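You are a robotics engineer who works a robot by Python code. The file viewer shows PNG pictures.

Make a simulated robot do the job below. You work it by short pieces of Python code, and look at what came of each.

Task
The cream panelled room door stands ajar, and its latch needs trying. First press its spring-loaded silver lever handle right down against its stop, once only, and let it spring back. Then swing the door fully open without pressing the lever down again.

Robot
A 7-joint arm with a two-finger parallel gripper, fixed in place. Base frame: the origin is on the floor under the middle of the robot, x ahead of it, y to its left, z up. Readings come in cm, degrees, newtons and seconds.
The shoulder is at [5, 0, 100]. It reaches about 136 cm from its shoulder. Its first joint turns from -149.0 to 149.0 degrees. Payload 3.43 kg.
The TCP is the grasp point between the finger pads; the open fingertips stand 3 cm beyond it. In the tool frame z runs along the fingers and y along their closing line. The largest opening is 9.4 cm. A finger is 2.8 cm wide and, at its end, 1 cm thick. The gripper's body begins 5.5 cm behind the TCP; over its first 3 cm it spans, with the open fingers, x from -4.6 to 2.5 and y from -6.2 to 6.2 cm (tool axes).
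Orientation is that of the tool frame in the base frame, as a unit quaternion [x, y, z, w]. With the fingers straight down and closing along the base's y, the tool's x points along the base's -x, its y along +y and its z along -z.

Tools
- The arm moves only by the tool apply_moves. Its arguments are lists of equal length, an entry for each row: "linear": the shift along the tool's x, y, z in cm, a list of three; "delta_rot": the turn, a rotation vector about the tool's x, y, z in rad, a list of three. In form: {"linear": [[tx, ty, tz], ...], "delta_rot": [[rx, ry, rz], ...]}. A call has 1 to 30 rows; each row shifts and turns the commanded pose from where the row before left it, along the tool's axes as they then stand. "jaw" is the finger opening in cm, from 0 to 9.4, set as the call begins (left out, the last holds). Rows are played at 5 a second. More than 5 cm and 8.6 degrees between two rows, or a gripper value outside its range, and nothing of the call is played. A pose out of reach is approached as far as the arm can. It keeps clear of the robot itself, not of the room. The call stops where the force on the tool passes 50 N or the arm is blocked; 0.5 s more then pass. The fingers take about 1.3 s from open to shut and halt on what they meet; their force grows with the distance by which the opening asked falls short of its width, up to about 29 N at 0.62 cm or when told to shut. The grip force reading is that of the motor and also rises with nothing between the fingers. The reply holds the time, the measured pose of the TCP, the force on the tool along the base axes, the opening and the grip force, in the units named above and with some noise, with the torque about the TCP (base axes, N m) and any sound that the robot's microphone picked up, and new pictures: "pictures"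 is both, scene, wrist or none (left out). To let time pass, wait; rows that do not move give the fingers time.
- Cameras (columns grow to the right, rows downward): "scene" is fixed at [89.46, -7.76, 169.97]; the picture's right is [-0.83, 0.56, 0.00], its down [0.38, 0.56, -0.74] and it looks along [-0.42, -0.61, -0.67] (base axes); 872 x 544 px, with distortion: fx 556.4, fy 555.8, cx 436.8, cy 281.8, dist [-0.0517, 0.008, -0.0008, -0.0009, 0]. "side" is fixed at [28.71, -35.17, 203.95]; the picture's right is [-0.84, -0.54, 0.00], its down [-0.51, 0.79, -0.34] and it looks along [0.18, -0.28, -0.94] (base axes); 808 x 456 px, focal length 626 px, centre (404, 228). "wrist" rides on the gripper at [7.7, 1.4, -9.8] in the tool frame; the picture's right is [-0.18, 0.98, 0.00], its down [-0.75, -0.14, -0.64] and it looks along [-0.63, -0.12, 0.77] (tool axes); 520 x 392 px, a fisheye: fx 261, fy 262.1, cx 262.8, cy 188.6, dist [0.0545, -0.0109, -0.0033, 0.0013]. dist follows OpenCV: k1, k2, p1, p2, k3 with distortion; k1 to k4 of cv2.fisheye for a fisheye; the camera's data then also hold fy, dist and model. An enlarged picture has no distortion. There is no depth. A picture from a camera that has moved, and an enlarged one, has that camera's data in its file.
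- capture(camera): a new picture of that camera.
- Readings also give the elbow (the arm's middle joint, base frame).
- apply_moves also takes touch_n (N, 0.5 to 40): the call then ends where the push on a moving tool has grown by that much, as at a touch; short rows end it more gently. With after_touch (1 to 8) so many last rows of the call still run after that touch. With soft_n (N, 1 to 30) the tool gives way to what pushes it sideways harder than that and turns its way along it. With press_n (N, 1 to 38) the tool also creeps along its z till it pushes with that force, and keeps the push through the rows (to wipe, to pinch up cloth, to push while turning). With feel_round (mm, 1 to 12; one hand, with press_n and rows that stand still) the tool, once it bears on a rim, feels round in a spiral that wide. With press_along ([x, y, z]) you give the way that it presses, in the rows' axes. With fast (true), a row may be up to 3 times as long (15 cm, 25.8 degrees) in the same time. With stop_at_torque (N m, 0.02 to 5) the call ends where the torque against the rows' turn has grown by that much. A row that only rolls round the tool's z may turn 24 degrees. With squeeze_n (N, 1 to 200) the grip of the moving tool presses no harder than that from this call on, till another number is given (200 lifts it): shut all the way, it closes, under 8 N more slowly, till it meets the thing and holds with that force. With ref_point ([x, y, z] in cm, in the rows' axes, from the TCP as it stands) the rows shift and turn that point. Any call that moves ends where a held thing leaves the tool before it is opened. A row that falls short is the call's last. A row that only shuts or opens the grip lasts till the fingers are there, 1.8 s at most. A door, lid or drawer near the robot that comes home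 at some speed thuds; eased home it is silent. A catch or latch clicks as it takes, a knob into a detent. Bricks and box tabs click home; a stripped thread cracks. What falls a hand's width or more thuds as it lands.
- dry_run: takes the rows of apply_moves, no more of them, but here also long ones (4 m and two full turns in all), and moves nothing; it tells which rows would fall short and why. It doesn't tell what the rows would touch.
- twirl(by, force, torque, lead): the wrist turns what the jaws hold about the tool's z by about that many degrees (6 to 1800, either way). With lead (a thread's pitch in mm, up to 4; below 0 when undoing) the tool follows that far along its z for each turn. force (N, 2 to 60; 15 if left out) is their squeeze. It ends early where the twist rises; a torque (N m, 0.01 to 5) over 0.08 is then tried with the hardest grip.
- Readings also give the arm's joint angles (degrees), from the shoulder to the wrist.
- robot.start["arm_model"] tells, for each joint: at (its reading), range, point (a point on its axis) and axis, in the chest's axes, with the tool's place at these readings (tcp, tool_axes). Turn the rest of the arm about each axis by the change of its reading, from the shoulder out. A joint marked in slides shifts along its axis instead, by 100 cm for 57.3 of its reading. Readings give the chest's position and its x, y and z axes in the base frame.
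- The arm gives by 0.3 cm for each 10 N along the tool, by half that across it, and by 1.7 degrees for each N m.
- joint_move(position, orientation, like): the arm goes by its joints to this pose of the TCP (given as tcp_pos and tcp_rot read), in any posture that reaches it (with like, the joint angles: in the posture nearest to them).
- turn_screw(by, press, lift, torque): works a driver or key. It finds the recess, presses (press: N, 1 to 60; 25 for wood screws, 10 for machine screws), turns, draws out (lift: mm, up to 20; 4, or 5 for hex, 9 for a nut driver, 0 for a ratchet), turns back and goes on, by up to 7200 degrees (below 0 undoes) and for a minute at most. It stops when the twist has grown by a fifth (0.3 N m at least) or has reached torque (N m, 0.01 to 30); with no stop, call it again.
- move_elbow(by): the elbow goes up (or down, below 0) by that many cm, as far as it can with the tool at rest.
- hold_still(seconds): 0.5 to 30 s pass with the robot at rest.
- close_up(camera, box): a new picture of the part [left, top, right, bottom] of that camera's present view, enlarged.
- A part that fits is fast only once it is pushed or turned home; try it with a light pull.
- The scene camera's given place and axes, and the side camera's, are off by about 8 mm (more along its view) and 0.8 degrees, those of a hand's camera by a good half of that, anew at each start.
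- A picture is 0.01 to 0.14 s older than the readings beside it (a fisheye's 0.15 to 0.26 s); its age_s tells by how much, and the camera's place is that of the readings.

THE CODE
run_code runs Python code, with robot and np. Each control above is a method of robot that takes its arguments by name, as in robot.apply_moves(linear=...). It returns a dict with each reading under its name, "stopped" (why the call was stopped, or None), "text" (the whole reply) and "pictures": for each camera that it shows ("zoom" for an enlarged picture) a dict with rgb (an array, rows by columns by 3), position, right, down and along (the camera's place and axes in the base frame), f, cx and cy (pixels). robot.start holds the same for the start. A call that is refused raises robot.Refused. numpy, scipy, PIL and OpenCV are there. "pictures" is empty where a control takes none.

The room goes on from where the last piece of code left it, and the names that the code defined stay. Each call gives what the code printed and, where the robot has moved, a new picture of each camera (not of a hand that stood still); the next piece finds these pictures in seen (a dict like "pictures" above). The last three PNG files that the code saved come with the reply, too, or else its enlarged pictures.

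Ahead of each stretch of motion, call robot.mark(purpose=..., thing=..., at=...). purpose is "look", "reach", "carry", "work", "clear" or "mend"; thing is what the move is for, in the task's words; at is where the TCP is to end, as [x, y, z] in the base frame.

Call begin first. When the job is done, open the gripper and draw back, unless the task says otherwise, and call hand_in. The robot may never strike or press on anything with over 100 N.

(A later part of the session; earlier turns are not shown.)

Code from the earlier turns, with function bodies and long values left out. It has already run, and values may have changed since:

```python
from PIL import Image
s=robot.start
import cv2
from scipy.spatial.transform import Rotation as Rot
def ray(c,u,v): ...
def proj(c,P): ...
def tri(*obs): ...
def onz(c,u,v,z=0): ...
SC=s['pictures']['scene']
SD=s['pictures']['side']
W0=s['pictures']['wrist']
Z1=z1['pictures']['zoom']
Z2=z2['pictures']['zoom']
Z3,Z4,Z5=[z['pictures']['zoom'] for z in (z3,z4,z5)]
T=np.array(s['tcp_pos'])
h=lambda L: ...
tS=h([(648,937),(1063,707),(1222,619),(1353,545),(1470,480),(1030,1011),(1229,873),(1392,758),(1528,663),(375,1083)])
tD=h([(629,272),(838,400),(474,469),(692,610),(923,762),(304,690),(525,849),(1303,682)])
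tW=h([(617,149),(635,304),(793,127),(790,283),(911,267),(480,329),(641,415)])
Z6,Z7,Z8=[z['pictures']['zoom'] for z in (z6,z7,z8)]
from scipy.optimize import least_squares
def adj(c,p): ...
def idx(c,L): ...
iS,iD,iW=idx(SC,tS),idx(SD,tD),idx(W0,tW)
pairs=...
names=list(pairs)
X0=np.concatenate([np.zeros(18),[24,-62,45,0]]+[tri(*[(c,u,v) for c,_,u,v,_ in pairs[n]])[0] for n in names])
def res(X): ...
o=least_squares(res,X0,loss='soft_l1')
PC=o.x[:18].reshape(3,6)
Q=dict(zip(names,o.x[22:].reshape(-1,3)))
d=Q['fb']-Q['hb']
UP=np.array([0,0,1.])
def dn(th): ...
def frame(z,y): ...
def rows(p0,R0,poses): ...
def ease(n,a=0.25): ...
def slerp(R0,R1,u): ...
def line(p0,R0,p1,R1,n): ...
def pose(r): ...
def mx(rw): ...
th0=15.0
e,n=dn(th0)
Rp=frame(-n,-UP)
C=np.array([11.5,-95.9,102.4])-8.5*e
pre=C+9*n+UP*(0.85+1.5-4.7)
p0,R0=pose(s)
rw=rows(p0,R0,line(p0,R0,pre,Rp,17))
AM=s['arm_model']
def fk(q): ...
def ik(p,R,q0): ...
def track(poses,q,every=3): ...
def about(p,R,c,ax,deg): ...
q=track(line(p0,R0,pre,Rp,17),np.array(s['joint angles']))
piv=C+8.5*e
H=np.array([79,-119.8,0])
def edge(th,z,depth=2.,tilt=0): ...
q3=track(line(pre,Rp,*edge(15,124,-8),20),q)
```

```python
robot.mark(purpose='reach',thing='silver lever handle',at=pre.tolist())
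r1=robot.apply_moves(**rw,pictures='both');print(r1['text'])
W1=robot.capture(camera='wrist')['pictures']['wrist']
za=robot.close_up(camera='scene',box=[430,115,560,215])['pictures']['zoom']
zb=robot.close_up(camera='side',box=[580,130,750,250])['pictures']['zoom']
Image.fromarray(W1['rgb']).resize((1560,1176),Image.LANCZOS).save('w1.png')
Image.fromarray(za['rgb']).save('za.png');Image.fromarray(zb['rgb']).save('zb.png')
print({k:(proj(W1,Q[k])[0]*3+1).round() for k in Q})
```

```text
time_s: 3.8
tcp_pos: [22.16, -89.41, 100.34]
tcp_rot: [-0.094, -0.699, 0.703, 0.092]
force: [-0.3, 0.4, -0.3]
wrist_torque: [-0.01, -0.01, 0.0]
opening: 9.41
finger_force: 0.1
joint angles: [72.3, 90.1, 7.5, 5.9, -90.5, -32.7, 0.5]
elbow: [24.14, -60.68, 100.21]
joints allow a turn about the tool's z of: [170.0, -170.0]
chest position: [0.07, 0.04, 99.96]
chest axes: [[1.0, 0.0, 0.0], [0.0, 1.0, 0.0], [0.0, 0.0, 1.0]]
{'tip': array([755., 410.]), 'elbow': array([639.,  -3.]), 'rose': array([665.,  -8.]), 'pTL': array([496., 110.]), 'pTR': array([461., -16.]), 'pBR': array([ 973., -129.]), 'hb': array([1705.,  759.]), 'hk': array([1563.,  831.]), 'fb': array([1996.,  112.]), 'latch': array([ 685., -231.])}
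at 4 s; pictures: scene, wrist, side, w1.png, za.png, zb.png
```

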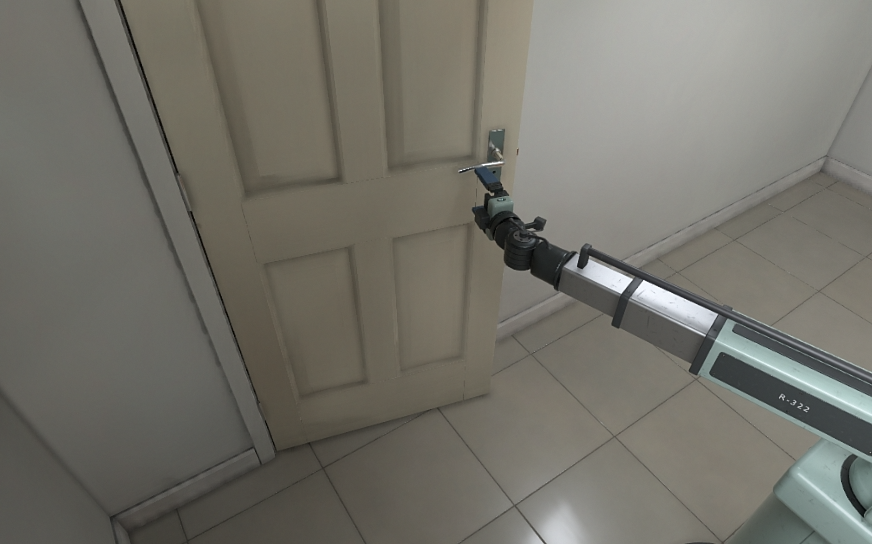

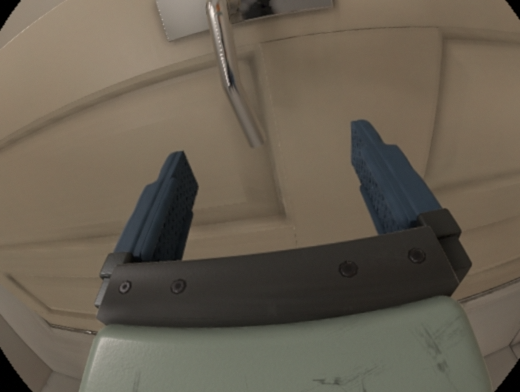

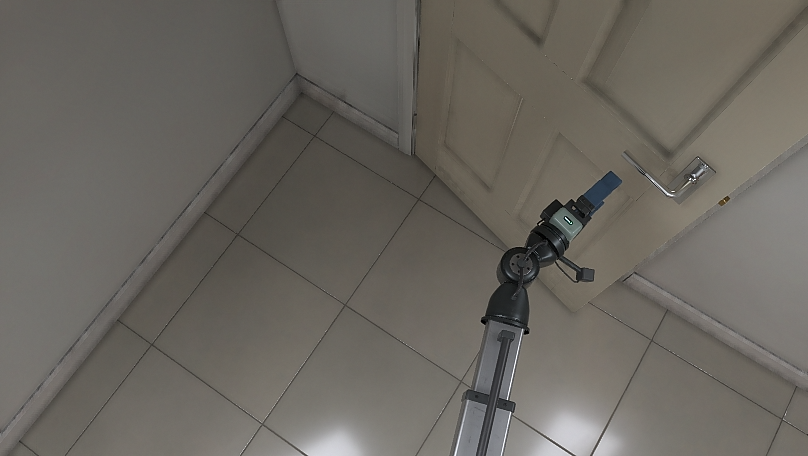

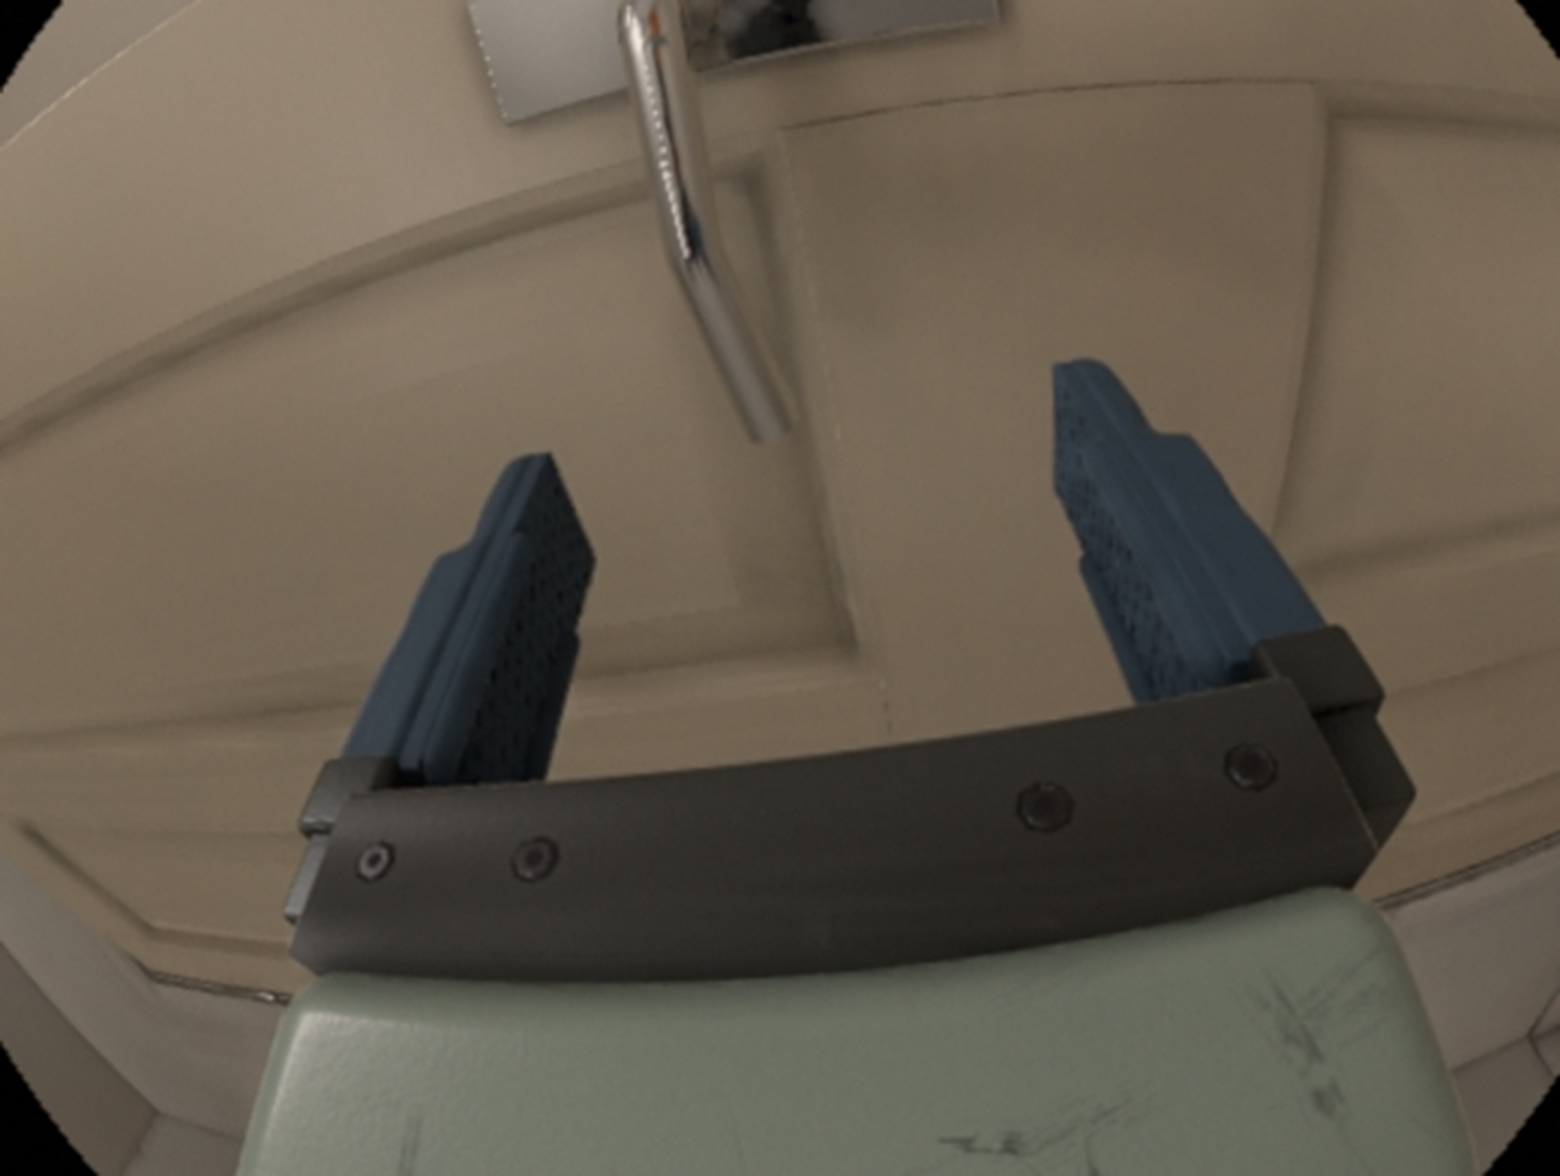

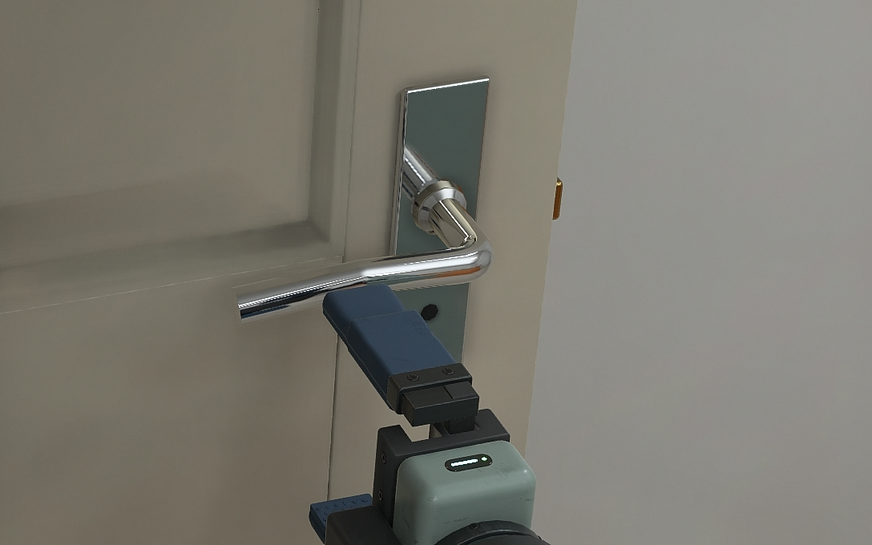

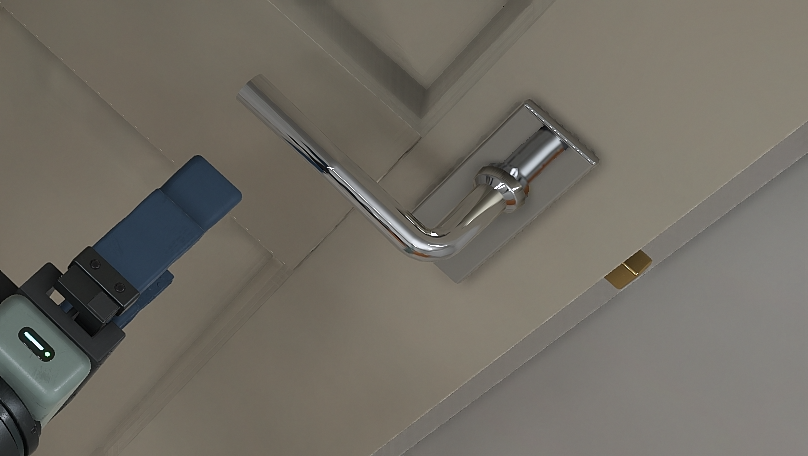

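```python
rr=robot.capture(camera='wrist');print(rr['text'])
p1,R1=pose(r1)
print('cam implied tcp',W1['position']-R1.apply([7.7,1.4,-9.8]),p1)
t3=lambda u,v:((u-1)/3,(v-1)/3)
pairs['tip'].append((W1,2,*t3(777,432),1.5))
pairs['pTL'].append((W1,2,*t3(507,121),1.))
pairs['kink']=[(Z1,0,388,336,4),(Z2,1,230,225,4),(W1,2,*t3(695,258),1.5)]
pairs['pBL']=[(Z1,0,410,451,2),(W1,2,*t3(998,22),1.)]
names=list(pairs)
X0=np.concatenate([o.x[:22]]+[tri(*[(c,u,v) for c,_,u,v,_ in pairs[n_]])[0] for n_ in names])
def res2(X):
    P=X[:18].reshape(3,6);r=list(res(X))
    r+=list((proj(adj(za,P[0]),p1+R1.apply([0,-5.6,3]))[0]-[355,288])/3)
    r+=list((proj(adj(za,P[0]),p1+R1.apply([0,4.7,3]))[0]-[341,498])/3)
    r+=list((proj(adj(zb,P[1]),p1+R1.apply([0,-5.6,3]))[0]-[221,174])/3)
    return np.array(r)
o2=least_squares(res2,X0,loss='soft_l1')
PC=o2.x[:18].reshape(3,6);print(PC,o2.x[18:22],o2.cost,o2.fun[-14:])
Q=dict(zip(names,o2.x[22:].reshape(-1,3)))
for k in names: print(k,Q[k],'tool',R1.inv().apply(Q[k]-p1))
d=Q['fb']-Q['hb'];print(np.linalg.norm(d),np.degrees(np.arctan2(d[1],-d[0])))
print(proj(W1,[p1+R1.apply([a,b,3]) for b in (-4.7,4.7) for a in (1.4,-1.4)])*3+1)
```

```text
taken
cam implied tcp [ 22.07 -89.31 100.17] [ 22.16 -89.41 100.34]
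[[ 0.09  0.   -0.05  0.19  0.17  0.49]
 [-0.16  0.16  1.47  0.29  0.42  0.21]
 [-0.39 -0.06  0.12 -0.15  0.23 -0.52]] [ 23.13 -61.52  45.25  -0.13] 22.13524271010653 [ 0.42  0.34  0.24  0.15 -0.14  0.07 -0.25  0.24  0.04 -0.15 -0.22 -0.79
  0.15 -0.1 ]
tip [ 22.03 -99.6  101.52] tool [-2.53 -1.12  9.88]
elbow [ 11.19 -96.48 102.01] tool [ 8.74 -1.65  9.7 ]
rose [   9.73 -101.1   102.09] tool [ 8.94 -1.71 14.53]
pTL [  11.58 -101.81  107.99] tool [ 6.95 -7.59 14.77]
pTR [   7.66 -100.79  107.9 ] tool [11.   -7.52 14.8 ]
pBR [   7.69 -100.81   93.07] tool [11.02  7.31 14.74]
hb [  78.76 -120.95    0.51] tool [-62.51 100.13  15.17]
hk [  79.   -120.25   29.71] tool [-62.67  70.93  14.58]
fb [   3.3  -100.88   -0.36] tool [ 15.57 100.73  15.46]
latch [   2.4  -101.55  100.38] tool [15.91 -0.   16.87]
kink [ 16.91 -97.37 102.39] tool [ 2.99 -2.01  9.07]
pBL [  11.51 -101.75   93.17] tool [ 7.09  7.23 14.66]
78.08642829829968 14.899528277391402
[[ 532.93  434.5 ]
 [ 580.36  545.39]
 [1023.65  351.42]
 [1025.89  477.9 ]]
at 4 s; pictures: none, as the robot has not moved
```

```python
piv=Q['rose']+n*5.0; piv[2]=102.05
on=piv-e*8.8+n*0.5; on[2]=102.05+0.9-4.7   # TCP when the pad just touches
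above=on+UP*0.9
print(on,above)
poses=[]
for u in ease(7,0.3):
    p=pre+(above-pre)*u; p[2]=pre[2]+(above[2]-pre[2])*u**2; poses.append((p,Rp))
robot.mark(purpose='reach',thing='silver lever handle',at=above.tolist())
r2=robot.apply_moves(**rows(pre,Rp,poses));print(r2['text'])
if r2['stopped'] is None and np.linalg.norm(r2['force'])<2:
    poses=[(on,Rp)]+[about(on,Rp,piv,n,a) for a in np.arange(3,25,3)]
    robot.mark(purpose='work',thing='silver lever handle',at=poses[-1][0].tolist())
    r3=robot.apply_moves(**rows(above,Rp,poses),touch_n=28);print(r3['text']);print(poses[-1][0])
    za=robot.close_up(camera='scene',box=[430,115,560,215])['pictures']['zoom']
    zb=robot.close_up(camera='side',box=[580,130,750,250])['pictures']['zoom']
```

```text
[ 19.66 -98.06  98.25] [ 19.66 -98.06  99.15]
time_s: 5.6
tcp_pos: [19.55, -98.15, 99.15]
tcp_rot: [-0.092, -0.699, 0.703, 0.092]
force: [0.1, -0.7, 0.0]
wrist_torque: [-0.02, -0.01, 0.03]
opening: 9.41
finger_force: 0.1
joint angles: [75.9, 89.4, 9.8, 8.2, -91.8, -29.1, 1.9]
elbow: [22.31, -69.44, 99.33]
joints allow a turn about the tool's z of: [170.0, -170.0]
chest position: [0.07, 0.04, 99.96]
chest axes: [[1.0, 0.0, 0.0], [0.0, 1.0, 0.0], [0.0, 0.0, 1.0]]
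time_s: 8.0
tcp_pos: [17.56, -97.57, 95.15]
tcp_rot: [-0.057, 0.705, -0.666, -0.236]
force: [1.3, 0.5, 2.5]
wrist_torque: [-0.04, 0.03, 0.03]
opening: 9.41
finger_force: 0.0
joint angles: [77.3, 86.5, 9.5, 7.9, -96.7, -27.7, -16.6]
elbow: [20.62, -68.46, 96.02]
joints allow a turn about the tool's z of: [190.0, -150.0]
chest position: [0.07, 0.05, 99.96]
chest axes: [[1.0, 0.0, 0.0], [0.0, 1.0, -0.0001], [0.0, 0.0001, 1.0]]
[ 17.43 -97.47  95.  ]
at 8 s; pictures: scene, wrist, side, 020_zoom.png, 021_zoom.png
```

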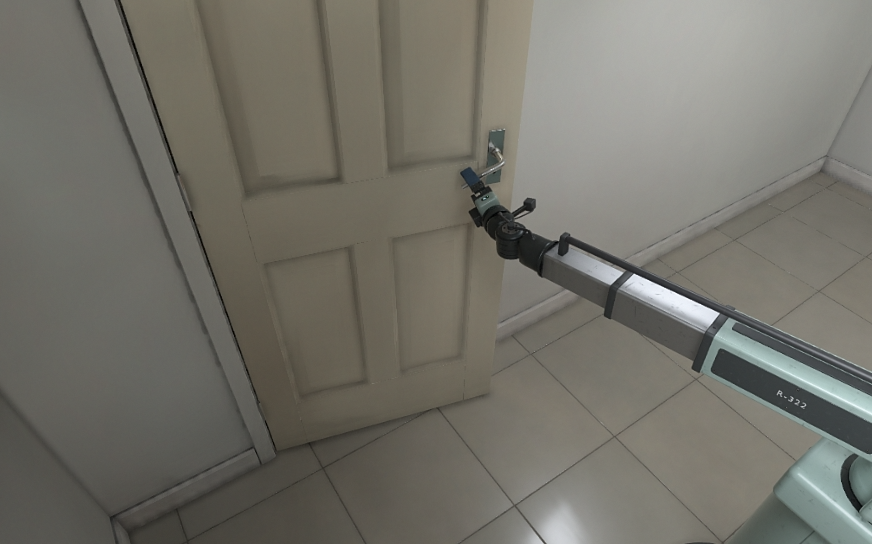

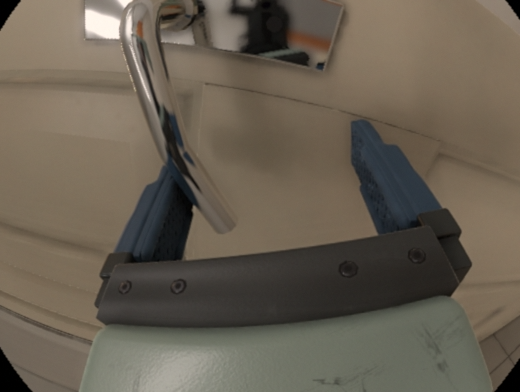

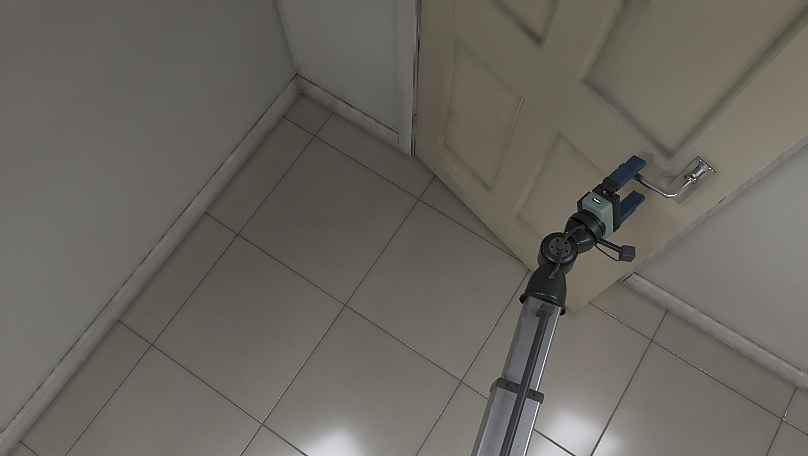

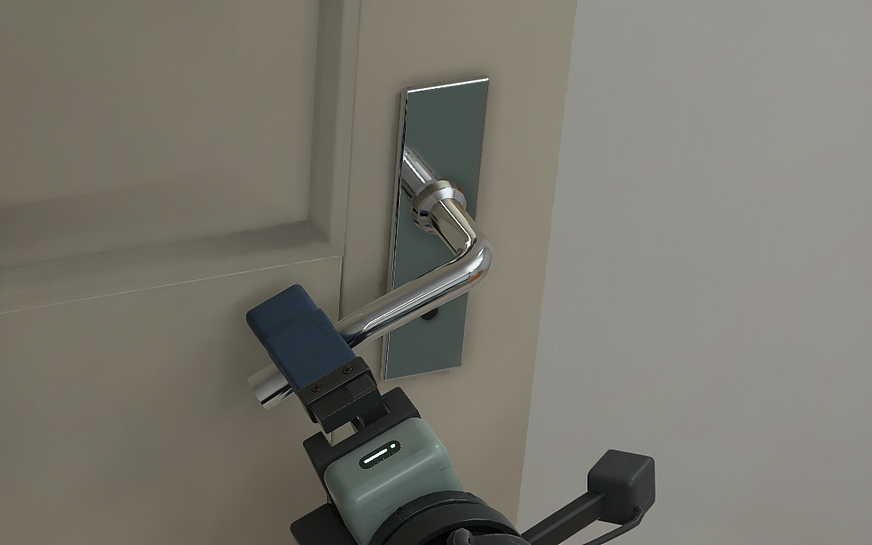

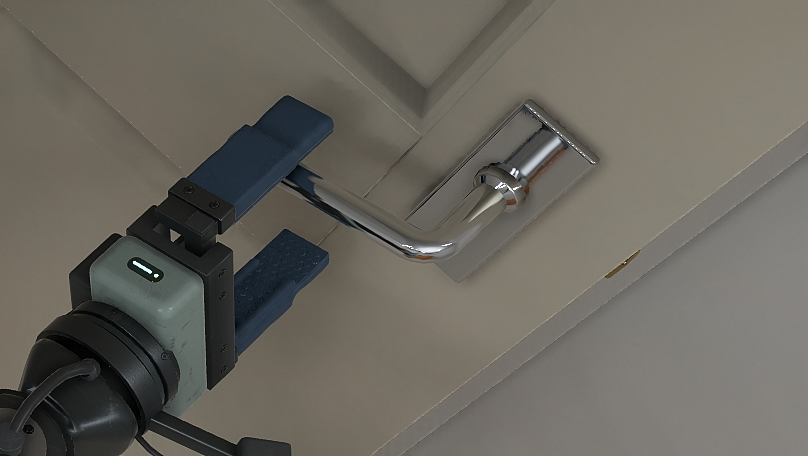

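```python
pa,Ra=about(on,Rp,piv,n,24)
poses=[about(on,Rp,piv,n,24+1.2*i) for i in range(1,26)]
robot.mark(purpose='work',thing='silver lever handle',at=about(on,Rp,piv,n,38)[0].tolist())
r4=robot.apply_moves(**rows(pa,Ra,poses),touch_n=6);print(r4['text'])
p4,R4=pose(r4);print(np.degrees((R4*Rp.inv()).as_rotvec())@n)
za=robot.close_up(camera='scene',box=[430,115,560,215])['pictures']['zoom']
zb=robot.close_up(camera='side',box=[580,130,750,250])['pictures']['zoom']
```

```text
time_s: 11.7
tcp_pos: [15.39, -96.9, 93.65]
tcp_rot: [-0.165, 0.686, -0.625, -0.334]
force: [1.9, -1.3, 5.2]
wrist_torque: [-0.05, 0.01, 0.02]
opening: 9.41
finger_force: 0.0
joint angles: [78.7, 85.3, 9.2, 7.7, -100.0, -26.4, -30.6]
elbow: [18.27, -67.9, 94.38]
joints allow a turn about the tool's z of: [200.0, -140.0]
chest position: [0.07, 0.05, 99.96]
chest axes: [[1.0, 0.0, 0.0], [0.0, 1.0, -0.0001], [0.0, 0.0001, 1.0]]
stopped in row 16: the force on the tool changed by as much as was asked; the commanded pose now lies on the row's line, as far along as the tool got
41.6430833457981
at 12 s; pictures: scene, wrist, side, 024_zoom.png, 025_zoom.png
```

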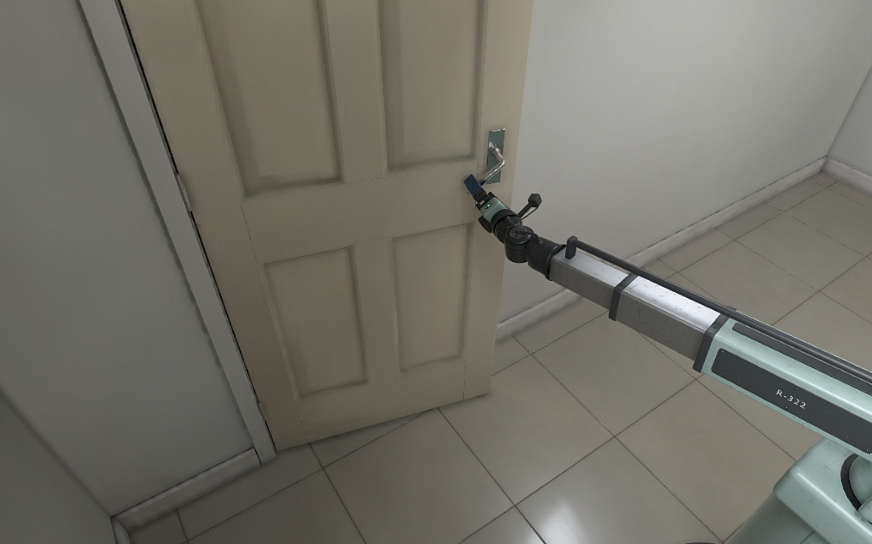

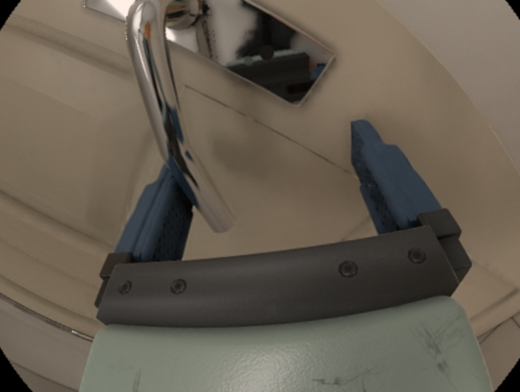

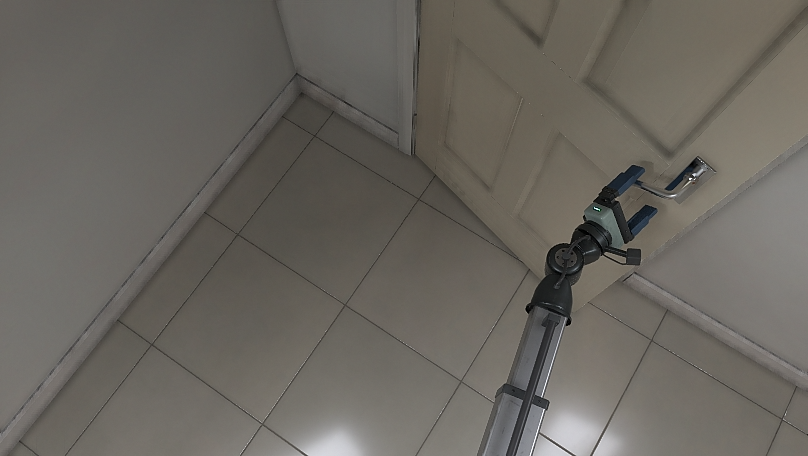

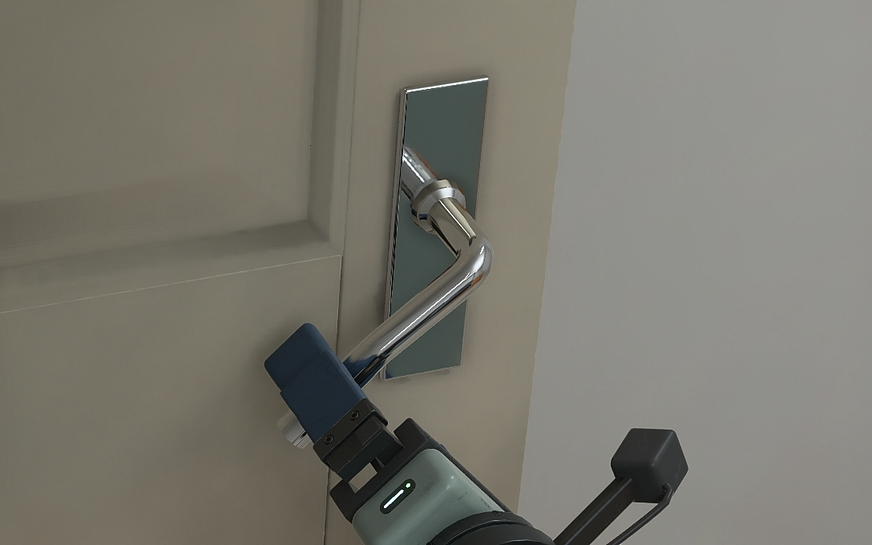

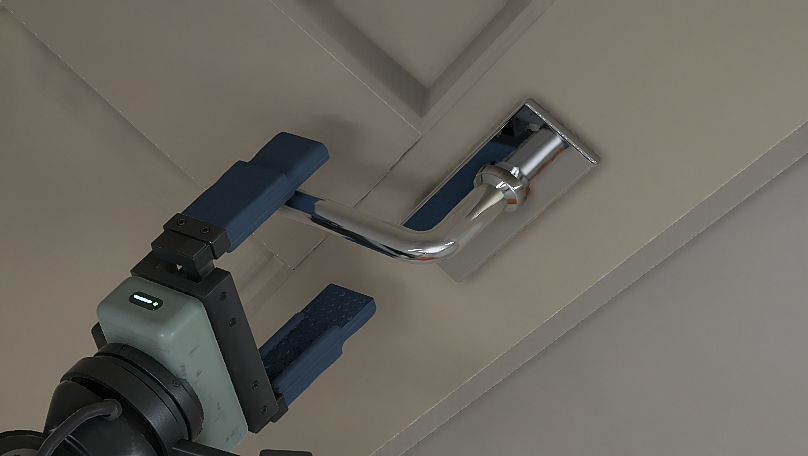

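```python
pa,Ra=about(on,Rp,piv,n,41.6)
poses=[about(on,Rp,piv,n,a) for a in (42.3,43.0,43.0,43.0)]
robot.mark(purpose='work',thing='silver lever handle',at=poses[-1][0].tolist())
r5=robot.apply_moves(**rows(pa,Ra,poses));print(r5['text'])
p5,R5=pose(r5);print(np.degrees((R5*Rp.inv()).as_rotvec())@n,poses[-1][0])
za2=robot.close_up(camera='scene',box=[430,115,560,215])['pictures']['zoom']
```

```text
time_s: 12.5
tcp_pos: [15.33, -96.83, 93.57]
tcp_rot: [-0.177, 0.683, -0.619, -0.345]
force: [3.4, -0.9, 6.3]
mean force: [3.13, -1.11, 5.15]
wrist_torque: [-0.05, 0.03, -0.02]
opening: 9.41
finger_force: 0.2
joint angles: [78.8, 85.3, 9.2, 7.6, -100.0, -26.4, -32.7]
elbow: [18.62, -67.86, 94.41]
joints allow a turn about the tool's z of: [200.0, -140.0]
chest position: [0.08, 0.05, 99.96]
chest axes: [[1.0, 0.0, -0.0001], [0.0, 1.0, -0.0001], [0.0001, 0.0001, 1.0]]
43.660655438017855 [ 14.87 -96.78  93.27]
at 13 s; pictures: scene, wrist, side, 028_zoom.png
```

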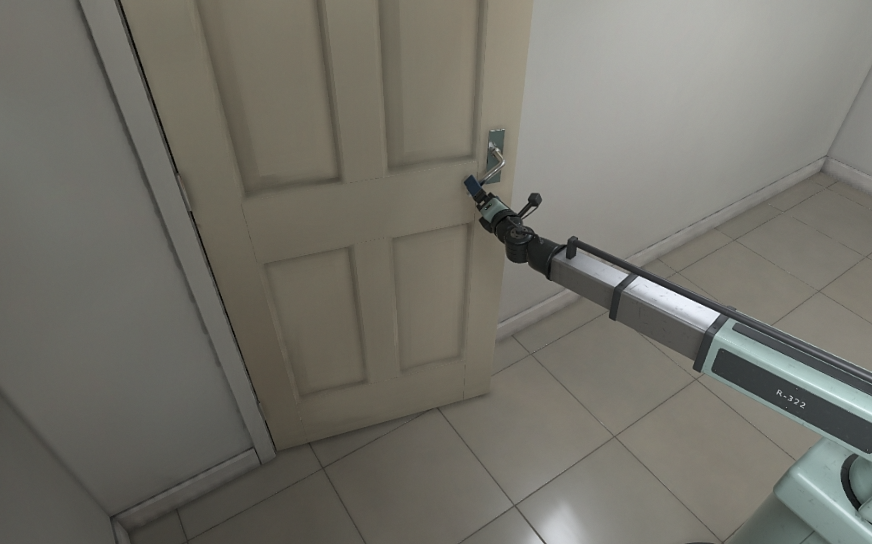

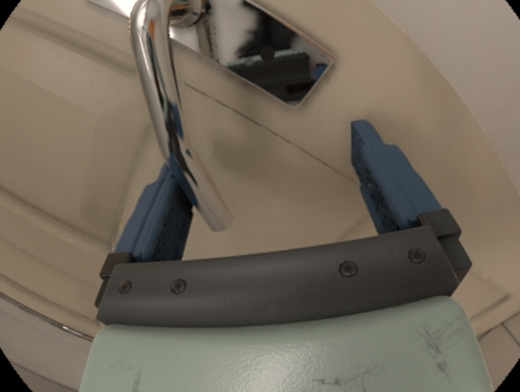

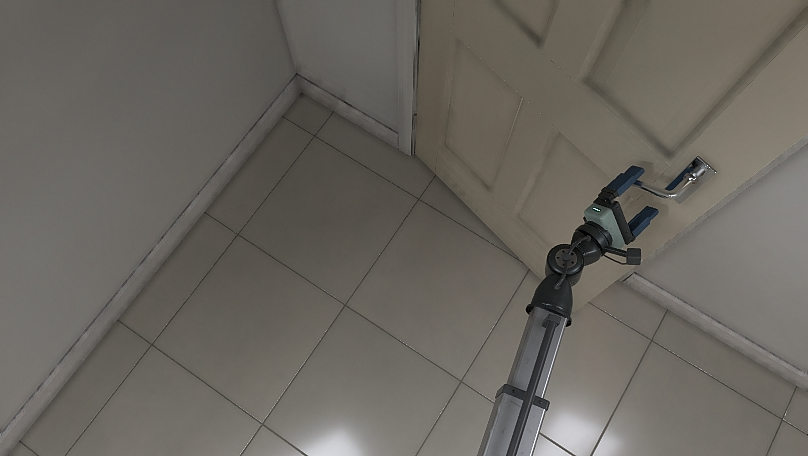

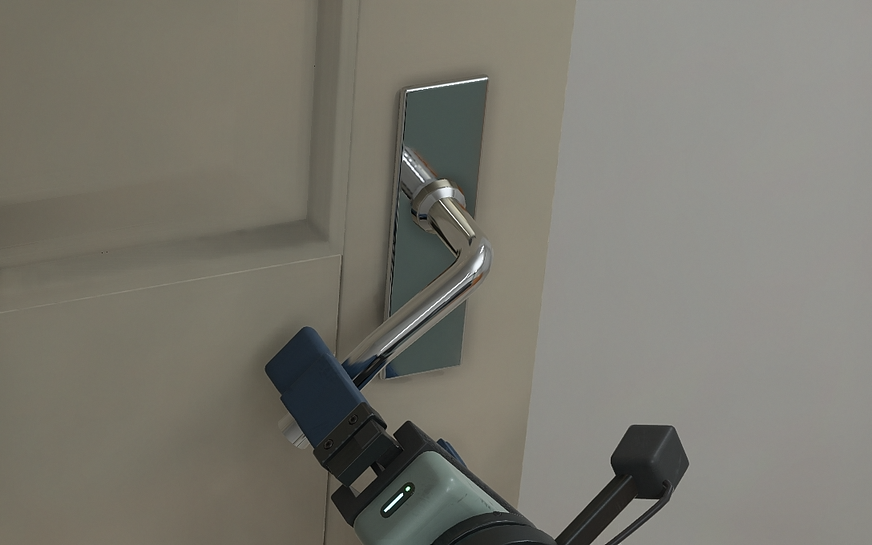

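```python
robot.mark(purpose='work',thing='silver lever handle',at=(p5+R5.apply([0,.3,0])).tolist())
r6=robot.apply_moves(linear=[[0,.15,0],[0,.15,0],[0,0,0],[0,0,0]],delta_rot=[[0,0,0]]*4);print(r6['text'])
p6,R6=pose(r6)
za3=robot.close_up(camera='scene',box=[430,115,560,215])['pictures']['zoom']
Image.fromarray(np.hstack([z['rgb'][200:480,250:520] for z in (za,za2,za3)])).resize((1620,560),Image.LANCZOS).save('cmp.png')
```

```text
time_s: 13.6
tcp_pos: [15.1, -96.93, 93.41]
tcp_rot: [-0.178, 0.683, -0.618, -0.347]
force: [5.6, -1.7, 5.6]
mean force: [5.61, -1.33, 5.85]
wrist_torque: [-0.01, 0.09, 0.0]
opening: 9.41
finger_force: 0.0
joint angles: [78.9, 85.2, 9.2, 7.6, -100.4, -26.3, -32.4]
elbow: [18.25, -68.13, 94.2]
joints allow a turn about the tool's z of: [200.0, -140.0]
chest position: [0.08, 0.05, 99.96]
chest axes: [[1.0, 0.0, -0.0001], [0.0, 1.0, -0.0001], [0.0001, 0.0001, 1.0]]
at 14 s; pictures: scene, wrist, side, cmp.png
```

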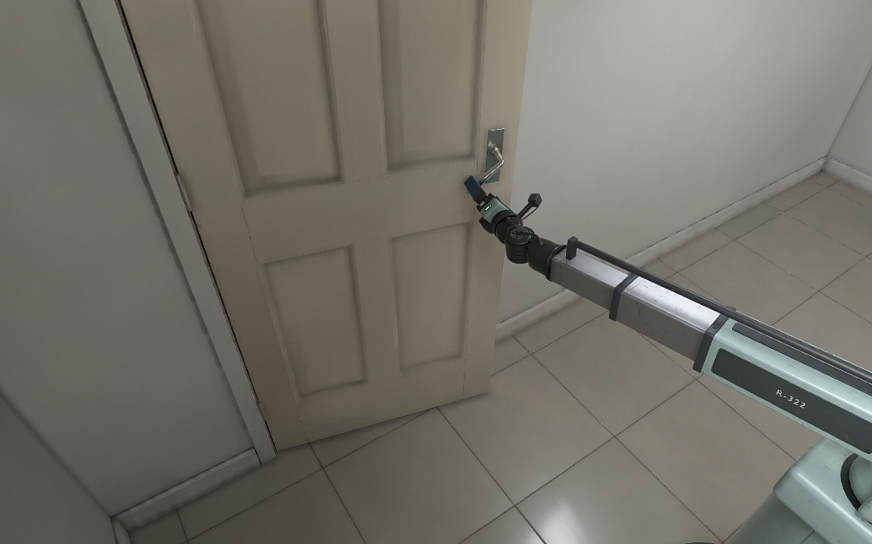

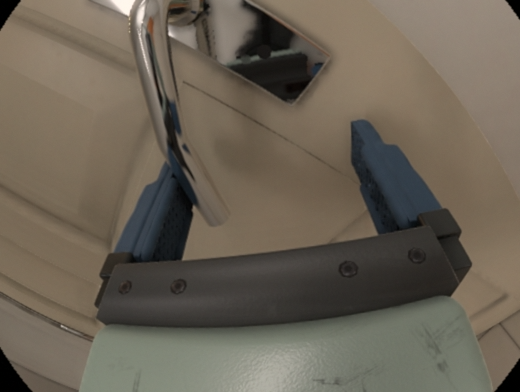

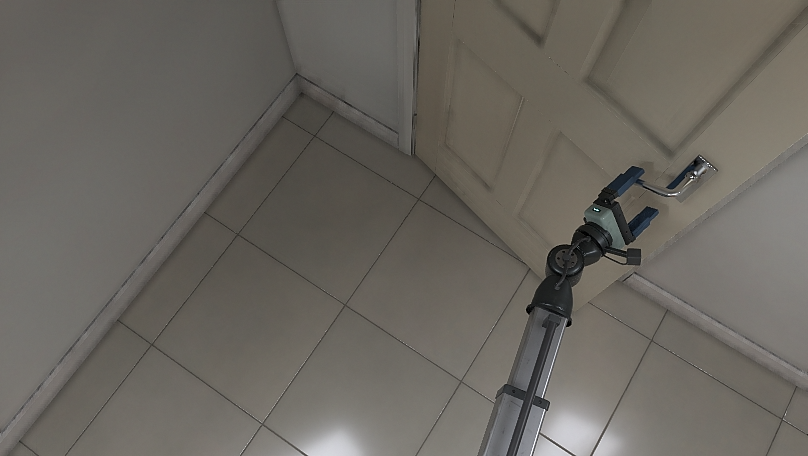

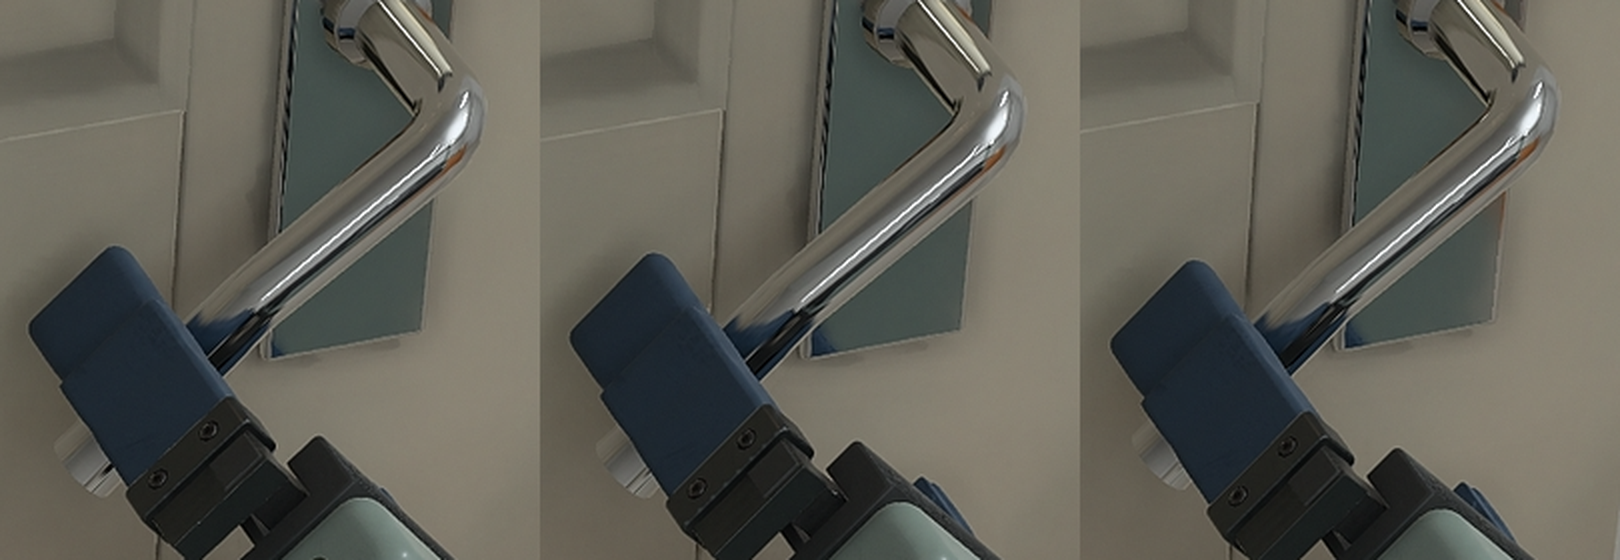

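```python
poses=[about(on,Rp,piv,n,a) for a in (38,30,22,14,6)]
poses+=[(on+UP*0.5,Rp),(on+UP*1.5+n*0.5,Rp),(on+UP*2.2+n*2.0,Rp),(on+UP*2.8+n*4.0,Rp),(on+UP*3.2+n*5.5,Rp)]
rw=rows(p6,R6,poses);print(mx(rw))
off=poses[-1][0]
robot.mark(purpose='clear',thing='silver lever handle',at=off.tolist())
r7=robot.apply_moves(**rw);print(r7['text'])
p7,R7=pose(r7)
za=robot.close_up(camera='scene',box=[430,115,560,215])['pictures']['zoom']
zb=robot.close_up(camera='side',box=[580,130,750,250])['pictures']['zoom']
```

```text
(np.float64(2.0880613017821172), np.float64(8.000000000000004))
time_s: 16.1
tcp_pos: [20.76, -92.72, 101.21]
tcp_rot: [0.098, 0.702, -0.7, -0.092]
force: [-0.4, 0.1, 0.5]
wrist_torque: [-0.03, -0.03, -0.01]
opening: 9.41
finger_force: 0.0
joint angles: [73.9, 91.0, 8.3, 6.8, -87.7, -31.5, -2.0]
elbow: [23.39, -64.04, 101.41]
joints allow a turn about the tool's z of: [170.0, -170.0]
chest position: [0.07, 0.04, 99.96]
chest axes: [[1.0, 0.0, 0.0], [0.0, 1.0, 0.0], [0.0, 0.0, 1.0]]
heard: thud
at 16 s; pictures: scene, wrist, side, 034_zoom.png, 035_zoom.png
```

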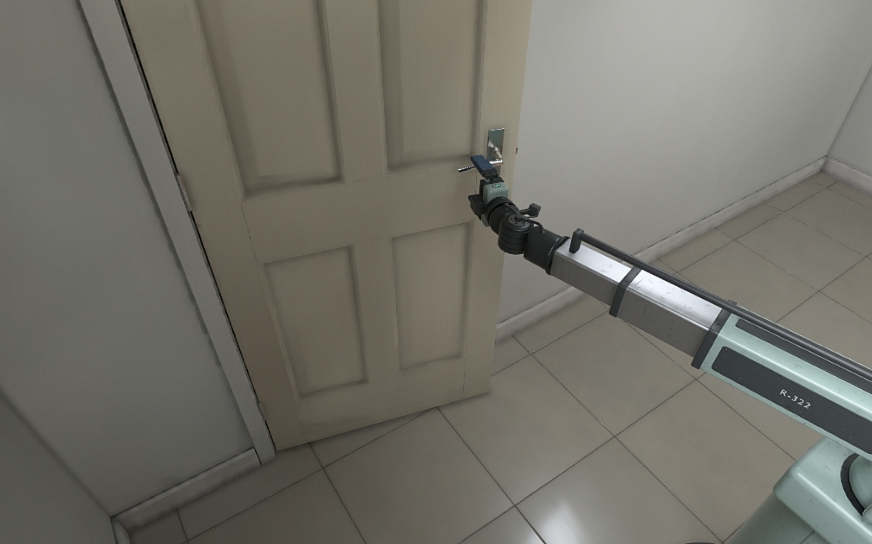

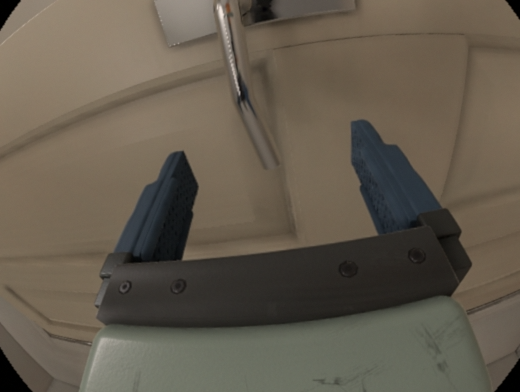

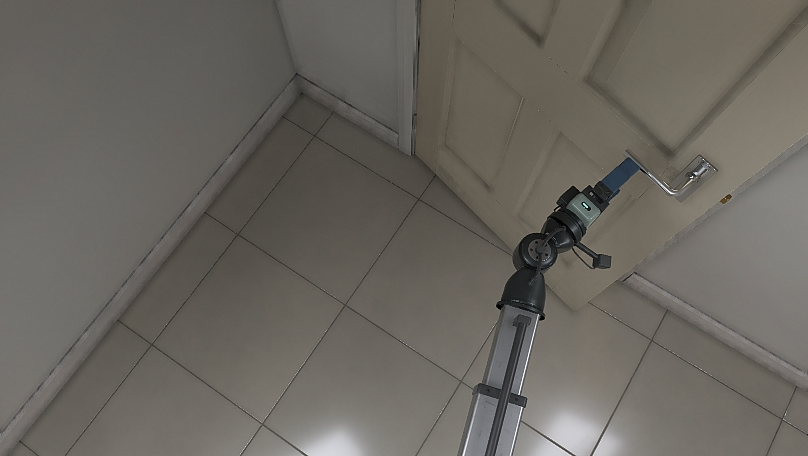

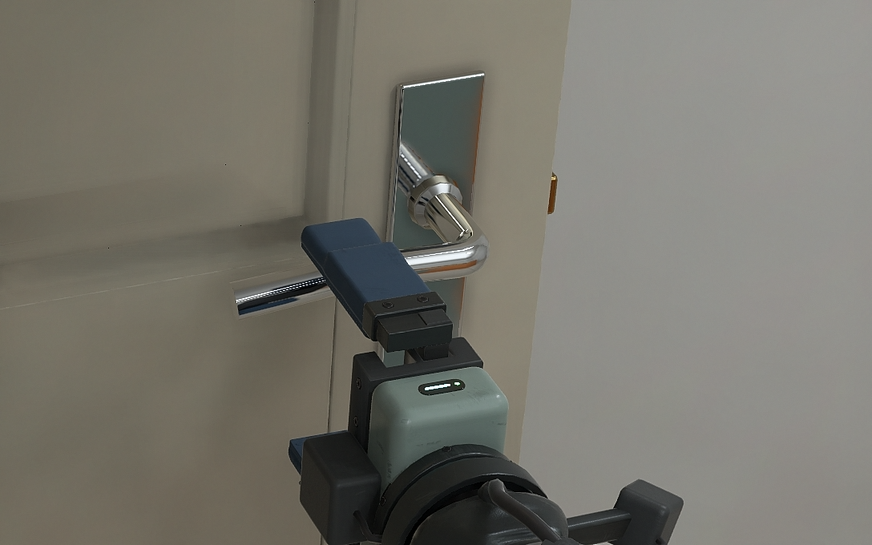

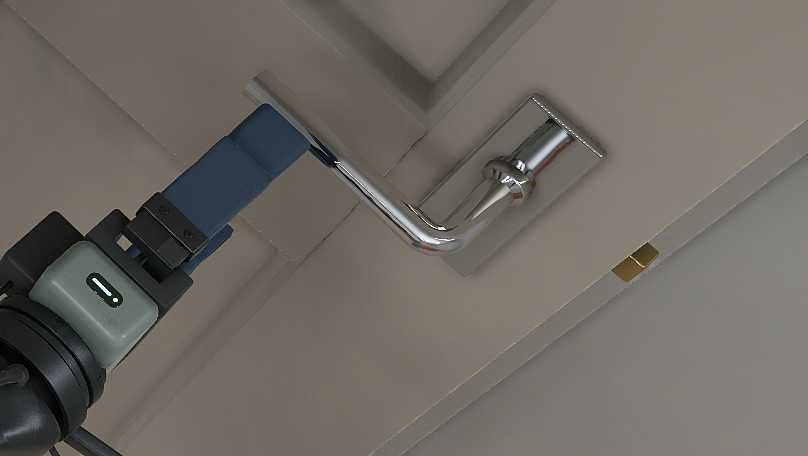

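```python
H=np.array([79.0,-120.25,0]);th1=14.55;e1,n1=dn(th1)
def D(a,b,z,th=th1):
    e_,n_=dn(th);return H+e_*a+n_*b+UP*z
def Redge(th,tilt=15):
    e_,n_=dn(th);t=np.radians(tilt);return frame(-e_*np.cos(t)-UP*np.sin(t),n_)
print('now door coords',(p7-H)@e1,(p7-H)@n1)
pe=D(85,-2.7,124);Re=Redge(th1)
B=[p7,D(70,16,113),D(93,10,124),pe]
bez=lambda u:(1-u)**3*B[0]+3*u*(1-u)**2*B[1]+3*u*u*(1-u)*B[2]+u**3*B[3]
N=22
poses=[(bez(u),slerp(R7,Re,u)) for u in ease(N,0.2)]
rw=rows(p7,R7,poses);print(mx(rw))
pts=np.array([[x,y,z] for x in(-1.6,1.6) for y in(-6,-4.7,4.7,6) for z in (3,0,-3)]+[[x,y,z] for x in(-5.5,2.5) for y in(-6.5,0,6.5) for z in (-5.5,-10)]+[[10,1.4,-8],[10,1.4,-12]])
for p,R in poses:
    Wp=p+R.apply(pts)-H;a=Wp@e1;b=Wp@n1;z=Wp[:,2]
    dd=np.hypot(np.maximum(a-78.2,0),np.maximum(np.maximum(b+.7,-4.8-b),0)).min()
    dl=np.sqrt(np.maximum(np.maximum(59-a,a-73),0)**2+np.maximum(b-6.6,0)**2+np.maximum(abs(z-102)-1.5,0)**2).min()
    print(round(dd,1),round(dl,1),round((Wp[:,1]).min(),1),end=' | ')
print()
q=track(poses,np.array(r7['joint angles']))
q=track([(D(76.7,-2.7,124,a),Redge(a)) for a in range(15,126,5)],q,2)
print(robot.dry_run(**rw)['text'])
```

```text
now door coords 63.288389902702356 12.015748146641643
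(np.float64(2.7438921836512877), np.float64(6.340591034326062))
9.7 3.6 24.3 | 9.8 4.0 24.5 | 9.8 4.0 24.8 | 9.7 4.0 25.2 | 9.4 4.5 25.5 | 9.0 5.0 25.8 | 8.5 5.5 25.9 | 7.8 6.3 25.8 | 7.0 7.3 25.5 | 6.2 8.7 25.1 | 5.7 10.3 24.5 | 5.1 12.1 23.8 | 4.8 13.8 22.9 | 5.0 15.4 21.9 | 5.4 16.9 20.7 | 5.7 18.1 19.3 | 5.8 19.2 17.8 | 5.4 19.9 16.0 | 4.8 20.3 14.4 | 4.5 20.5 13.2 | 4.4 20.5 12.4 | 4.4 20.5 12.1 | 
0 [ 20.65 -92.61 101.44] [ 74.  91.   8.   7. -87. -31.  -3.]
3 [ 18.53 -91.19 104.82] [ 77.  96.   8.   6. -59. -26. -24.]
6 [ 13.11 -89.6  110.49] [ 85. 103.   7.   6.  -3. -31. -68.]
9 [  6.74 -89.39 115.53] [ 94. 108.   8.   7.  28. -49. -85.]
12 [  0.77 -90.82 119.66] [101. 110.  10.   9.  47. -67. -87.]
15 [ -3.4  -94.14 122.56] [106. 110.  13.  11.  60. -82. -84.]
18 [ -4.47 -99.16 123.89] [106. 107.  15.  14.  72. -93. -77.]
21 [  -3.95 -101.51  124.  ] [106. 106.  16.  15.  76. -95. -75.]
0 [   4.21 -103.01  124.  ] [101. 106.  16.  15.  75. -91. -73.]
2 [  8.35 -90.28 124.  ] [100. 109.  12.  10.  71. -81. -67.]
4 [ 14.62 -78.47 124.  ] [ 95. 113.   8.   6.  63. -70. -58.]
6 [ 22.86 -67.92 124.  ] [ 86. 118.   4.   3.  48. -58. -42.]
8 [ 32.79 -58.97 124.  ] [ 69. 122.   2.   1.  18. -49. -16.]
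10 [ 44.14 -51.88 124.  ] [ 48. 122.   2.   1. -22. -50.  19.]
12 [ 56.54 -46.86 124.  ] [ 31. 118.   4.   3. -50. -61.  44.]
14 [ 69.63 -44.08 124.  ] [ 22. 113.   8.   6. -65. -73.  59.]
16 [ 83.   -43.61 124.  ] [ 17. 109.  12.  10. -72. -84.  68.]
18 [ 96.24 -45.46 124.  ] [ 16. 106.  16.  15. -75. -94.  74.]
20 [108.97 -49.6  124.  ] [  16.  104.   21.   19.  -77. -102.   78.]
22 [120.78 -55.87 124.  ] [  18.  102.   25.   24.  -78. -110.   82.]
every row is in reach
at 16 s; pictures: scene, wrist, side
```

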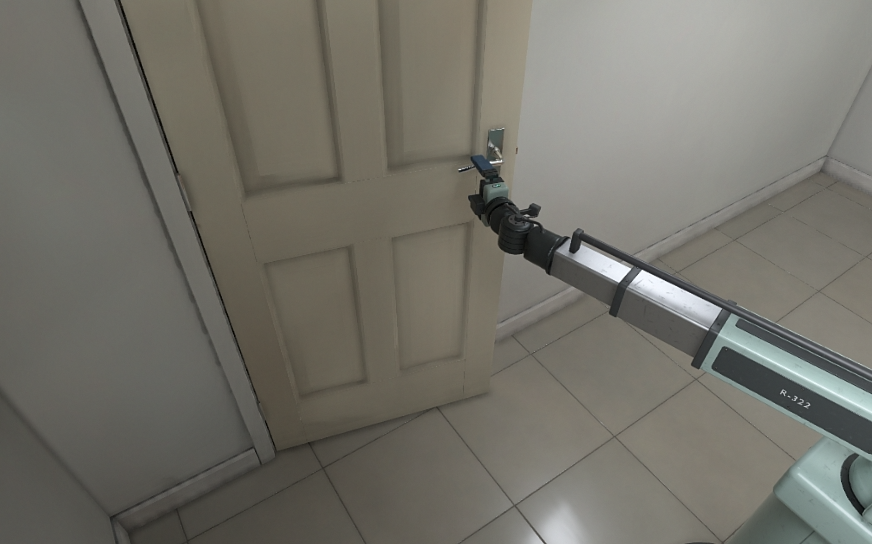

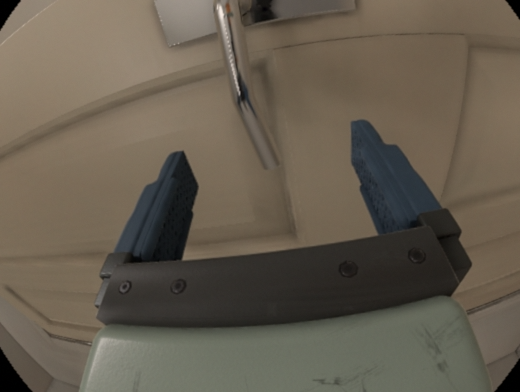

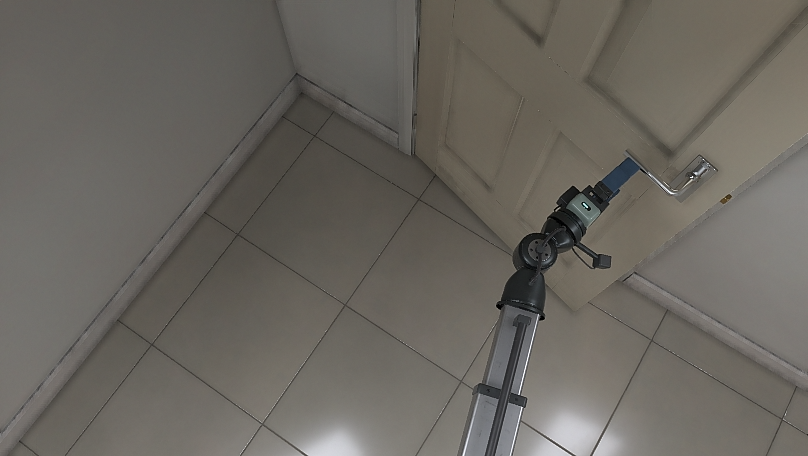

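```python
robot.mark(purpose='reach',thing='cream panelled room door',at=pe.tolist())
r8=robot.apply_moves(**rw);print(r8['text'])
p8,R8=pose(r8)
W2=robot.capture(camera='wrist')['pictures']['wrist']
im=np.array(Image.fromarray(W2['rgb']).resize((1560,1176),Image.LANCZOS))
for b in (-0.7,-4.7):
    for u,v in proj(adj(W2,np.zeros(6)),[D(78.1,b,z) for z in range(112,140,3)])*3+1: cv2.circle(im,(int(u),int(v)),4,(255,0,0),-1)
Image.fromarray(im).save('w2.png')
zb=robot.close_up(camera='side',box=[690,90,808,250])['pictures']['zoom'];Image.fromarray(zb['rgb']).save('zb.png')
```

```text
time_s: 20.9
tcp_pos: [-3.91, -101.47, 124.2]
tcp_rot: [0.098, 0.785, -0.077, 0.607]
force: [0.0, -0.7, -0.4]
wrist_torque: [0.02, -0.01, 0.02]
opening: 9.41
finger_force: 0.0
joint angles: [105.9, 106.2, 16.4, 15.0, 76.3, -95.5, -74.7]
elbow: [-20.08, -87.71, 126.43]
joints allow a turn about the tool's z of: [240.0, -90.0]
chest position: [0.07, 0.04, 99.96]
chest axes: [[1.0, 0.0, 0.0], [0.0, 1.0, 0.0], [0.0, 0.0, 1.0]]
at 21 s; pictures: scene, wrist, side, w2.png, zb.png
```

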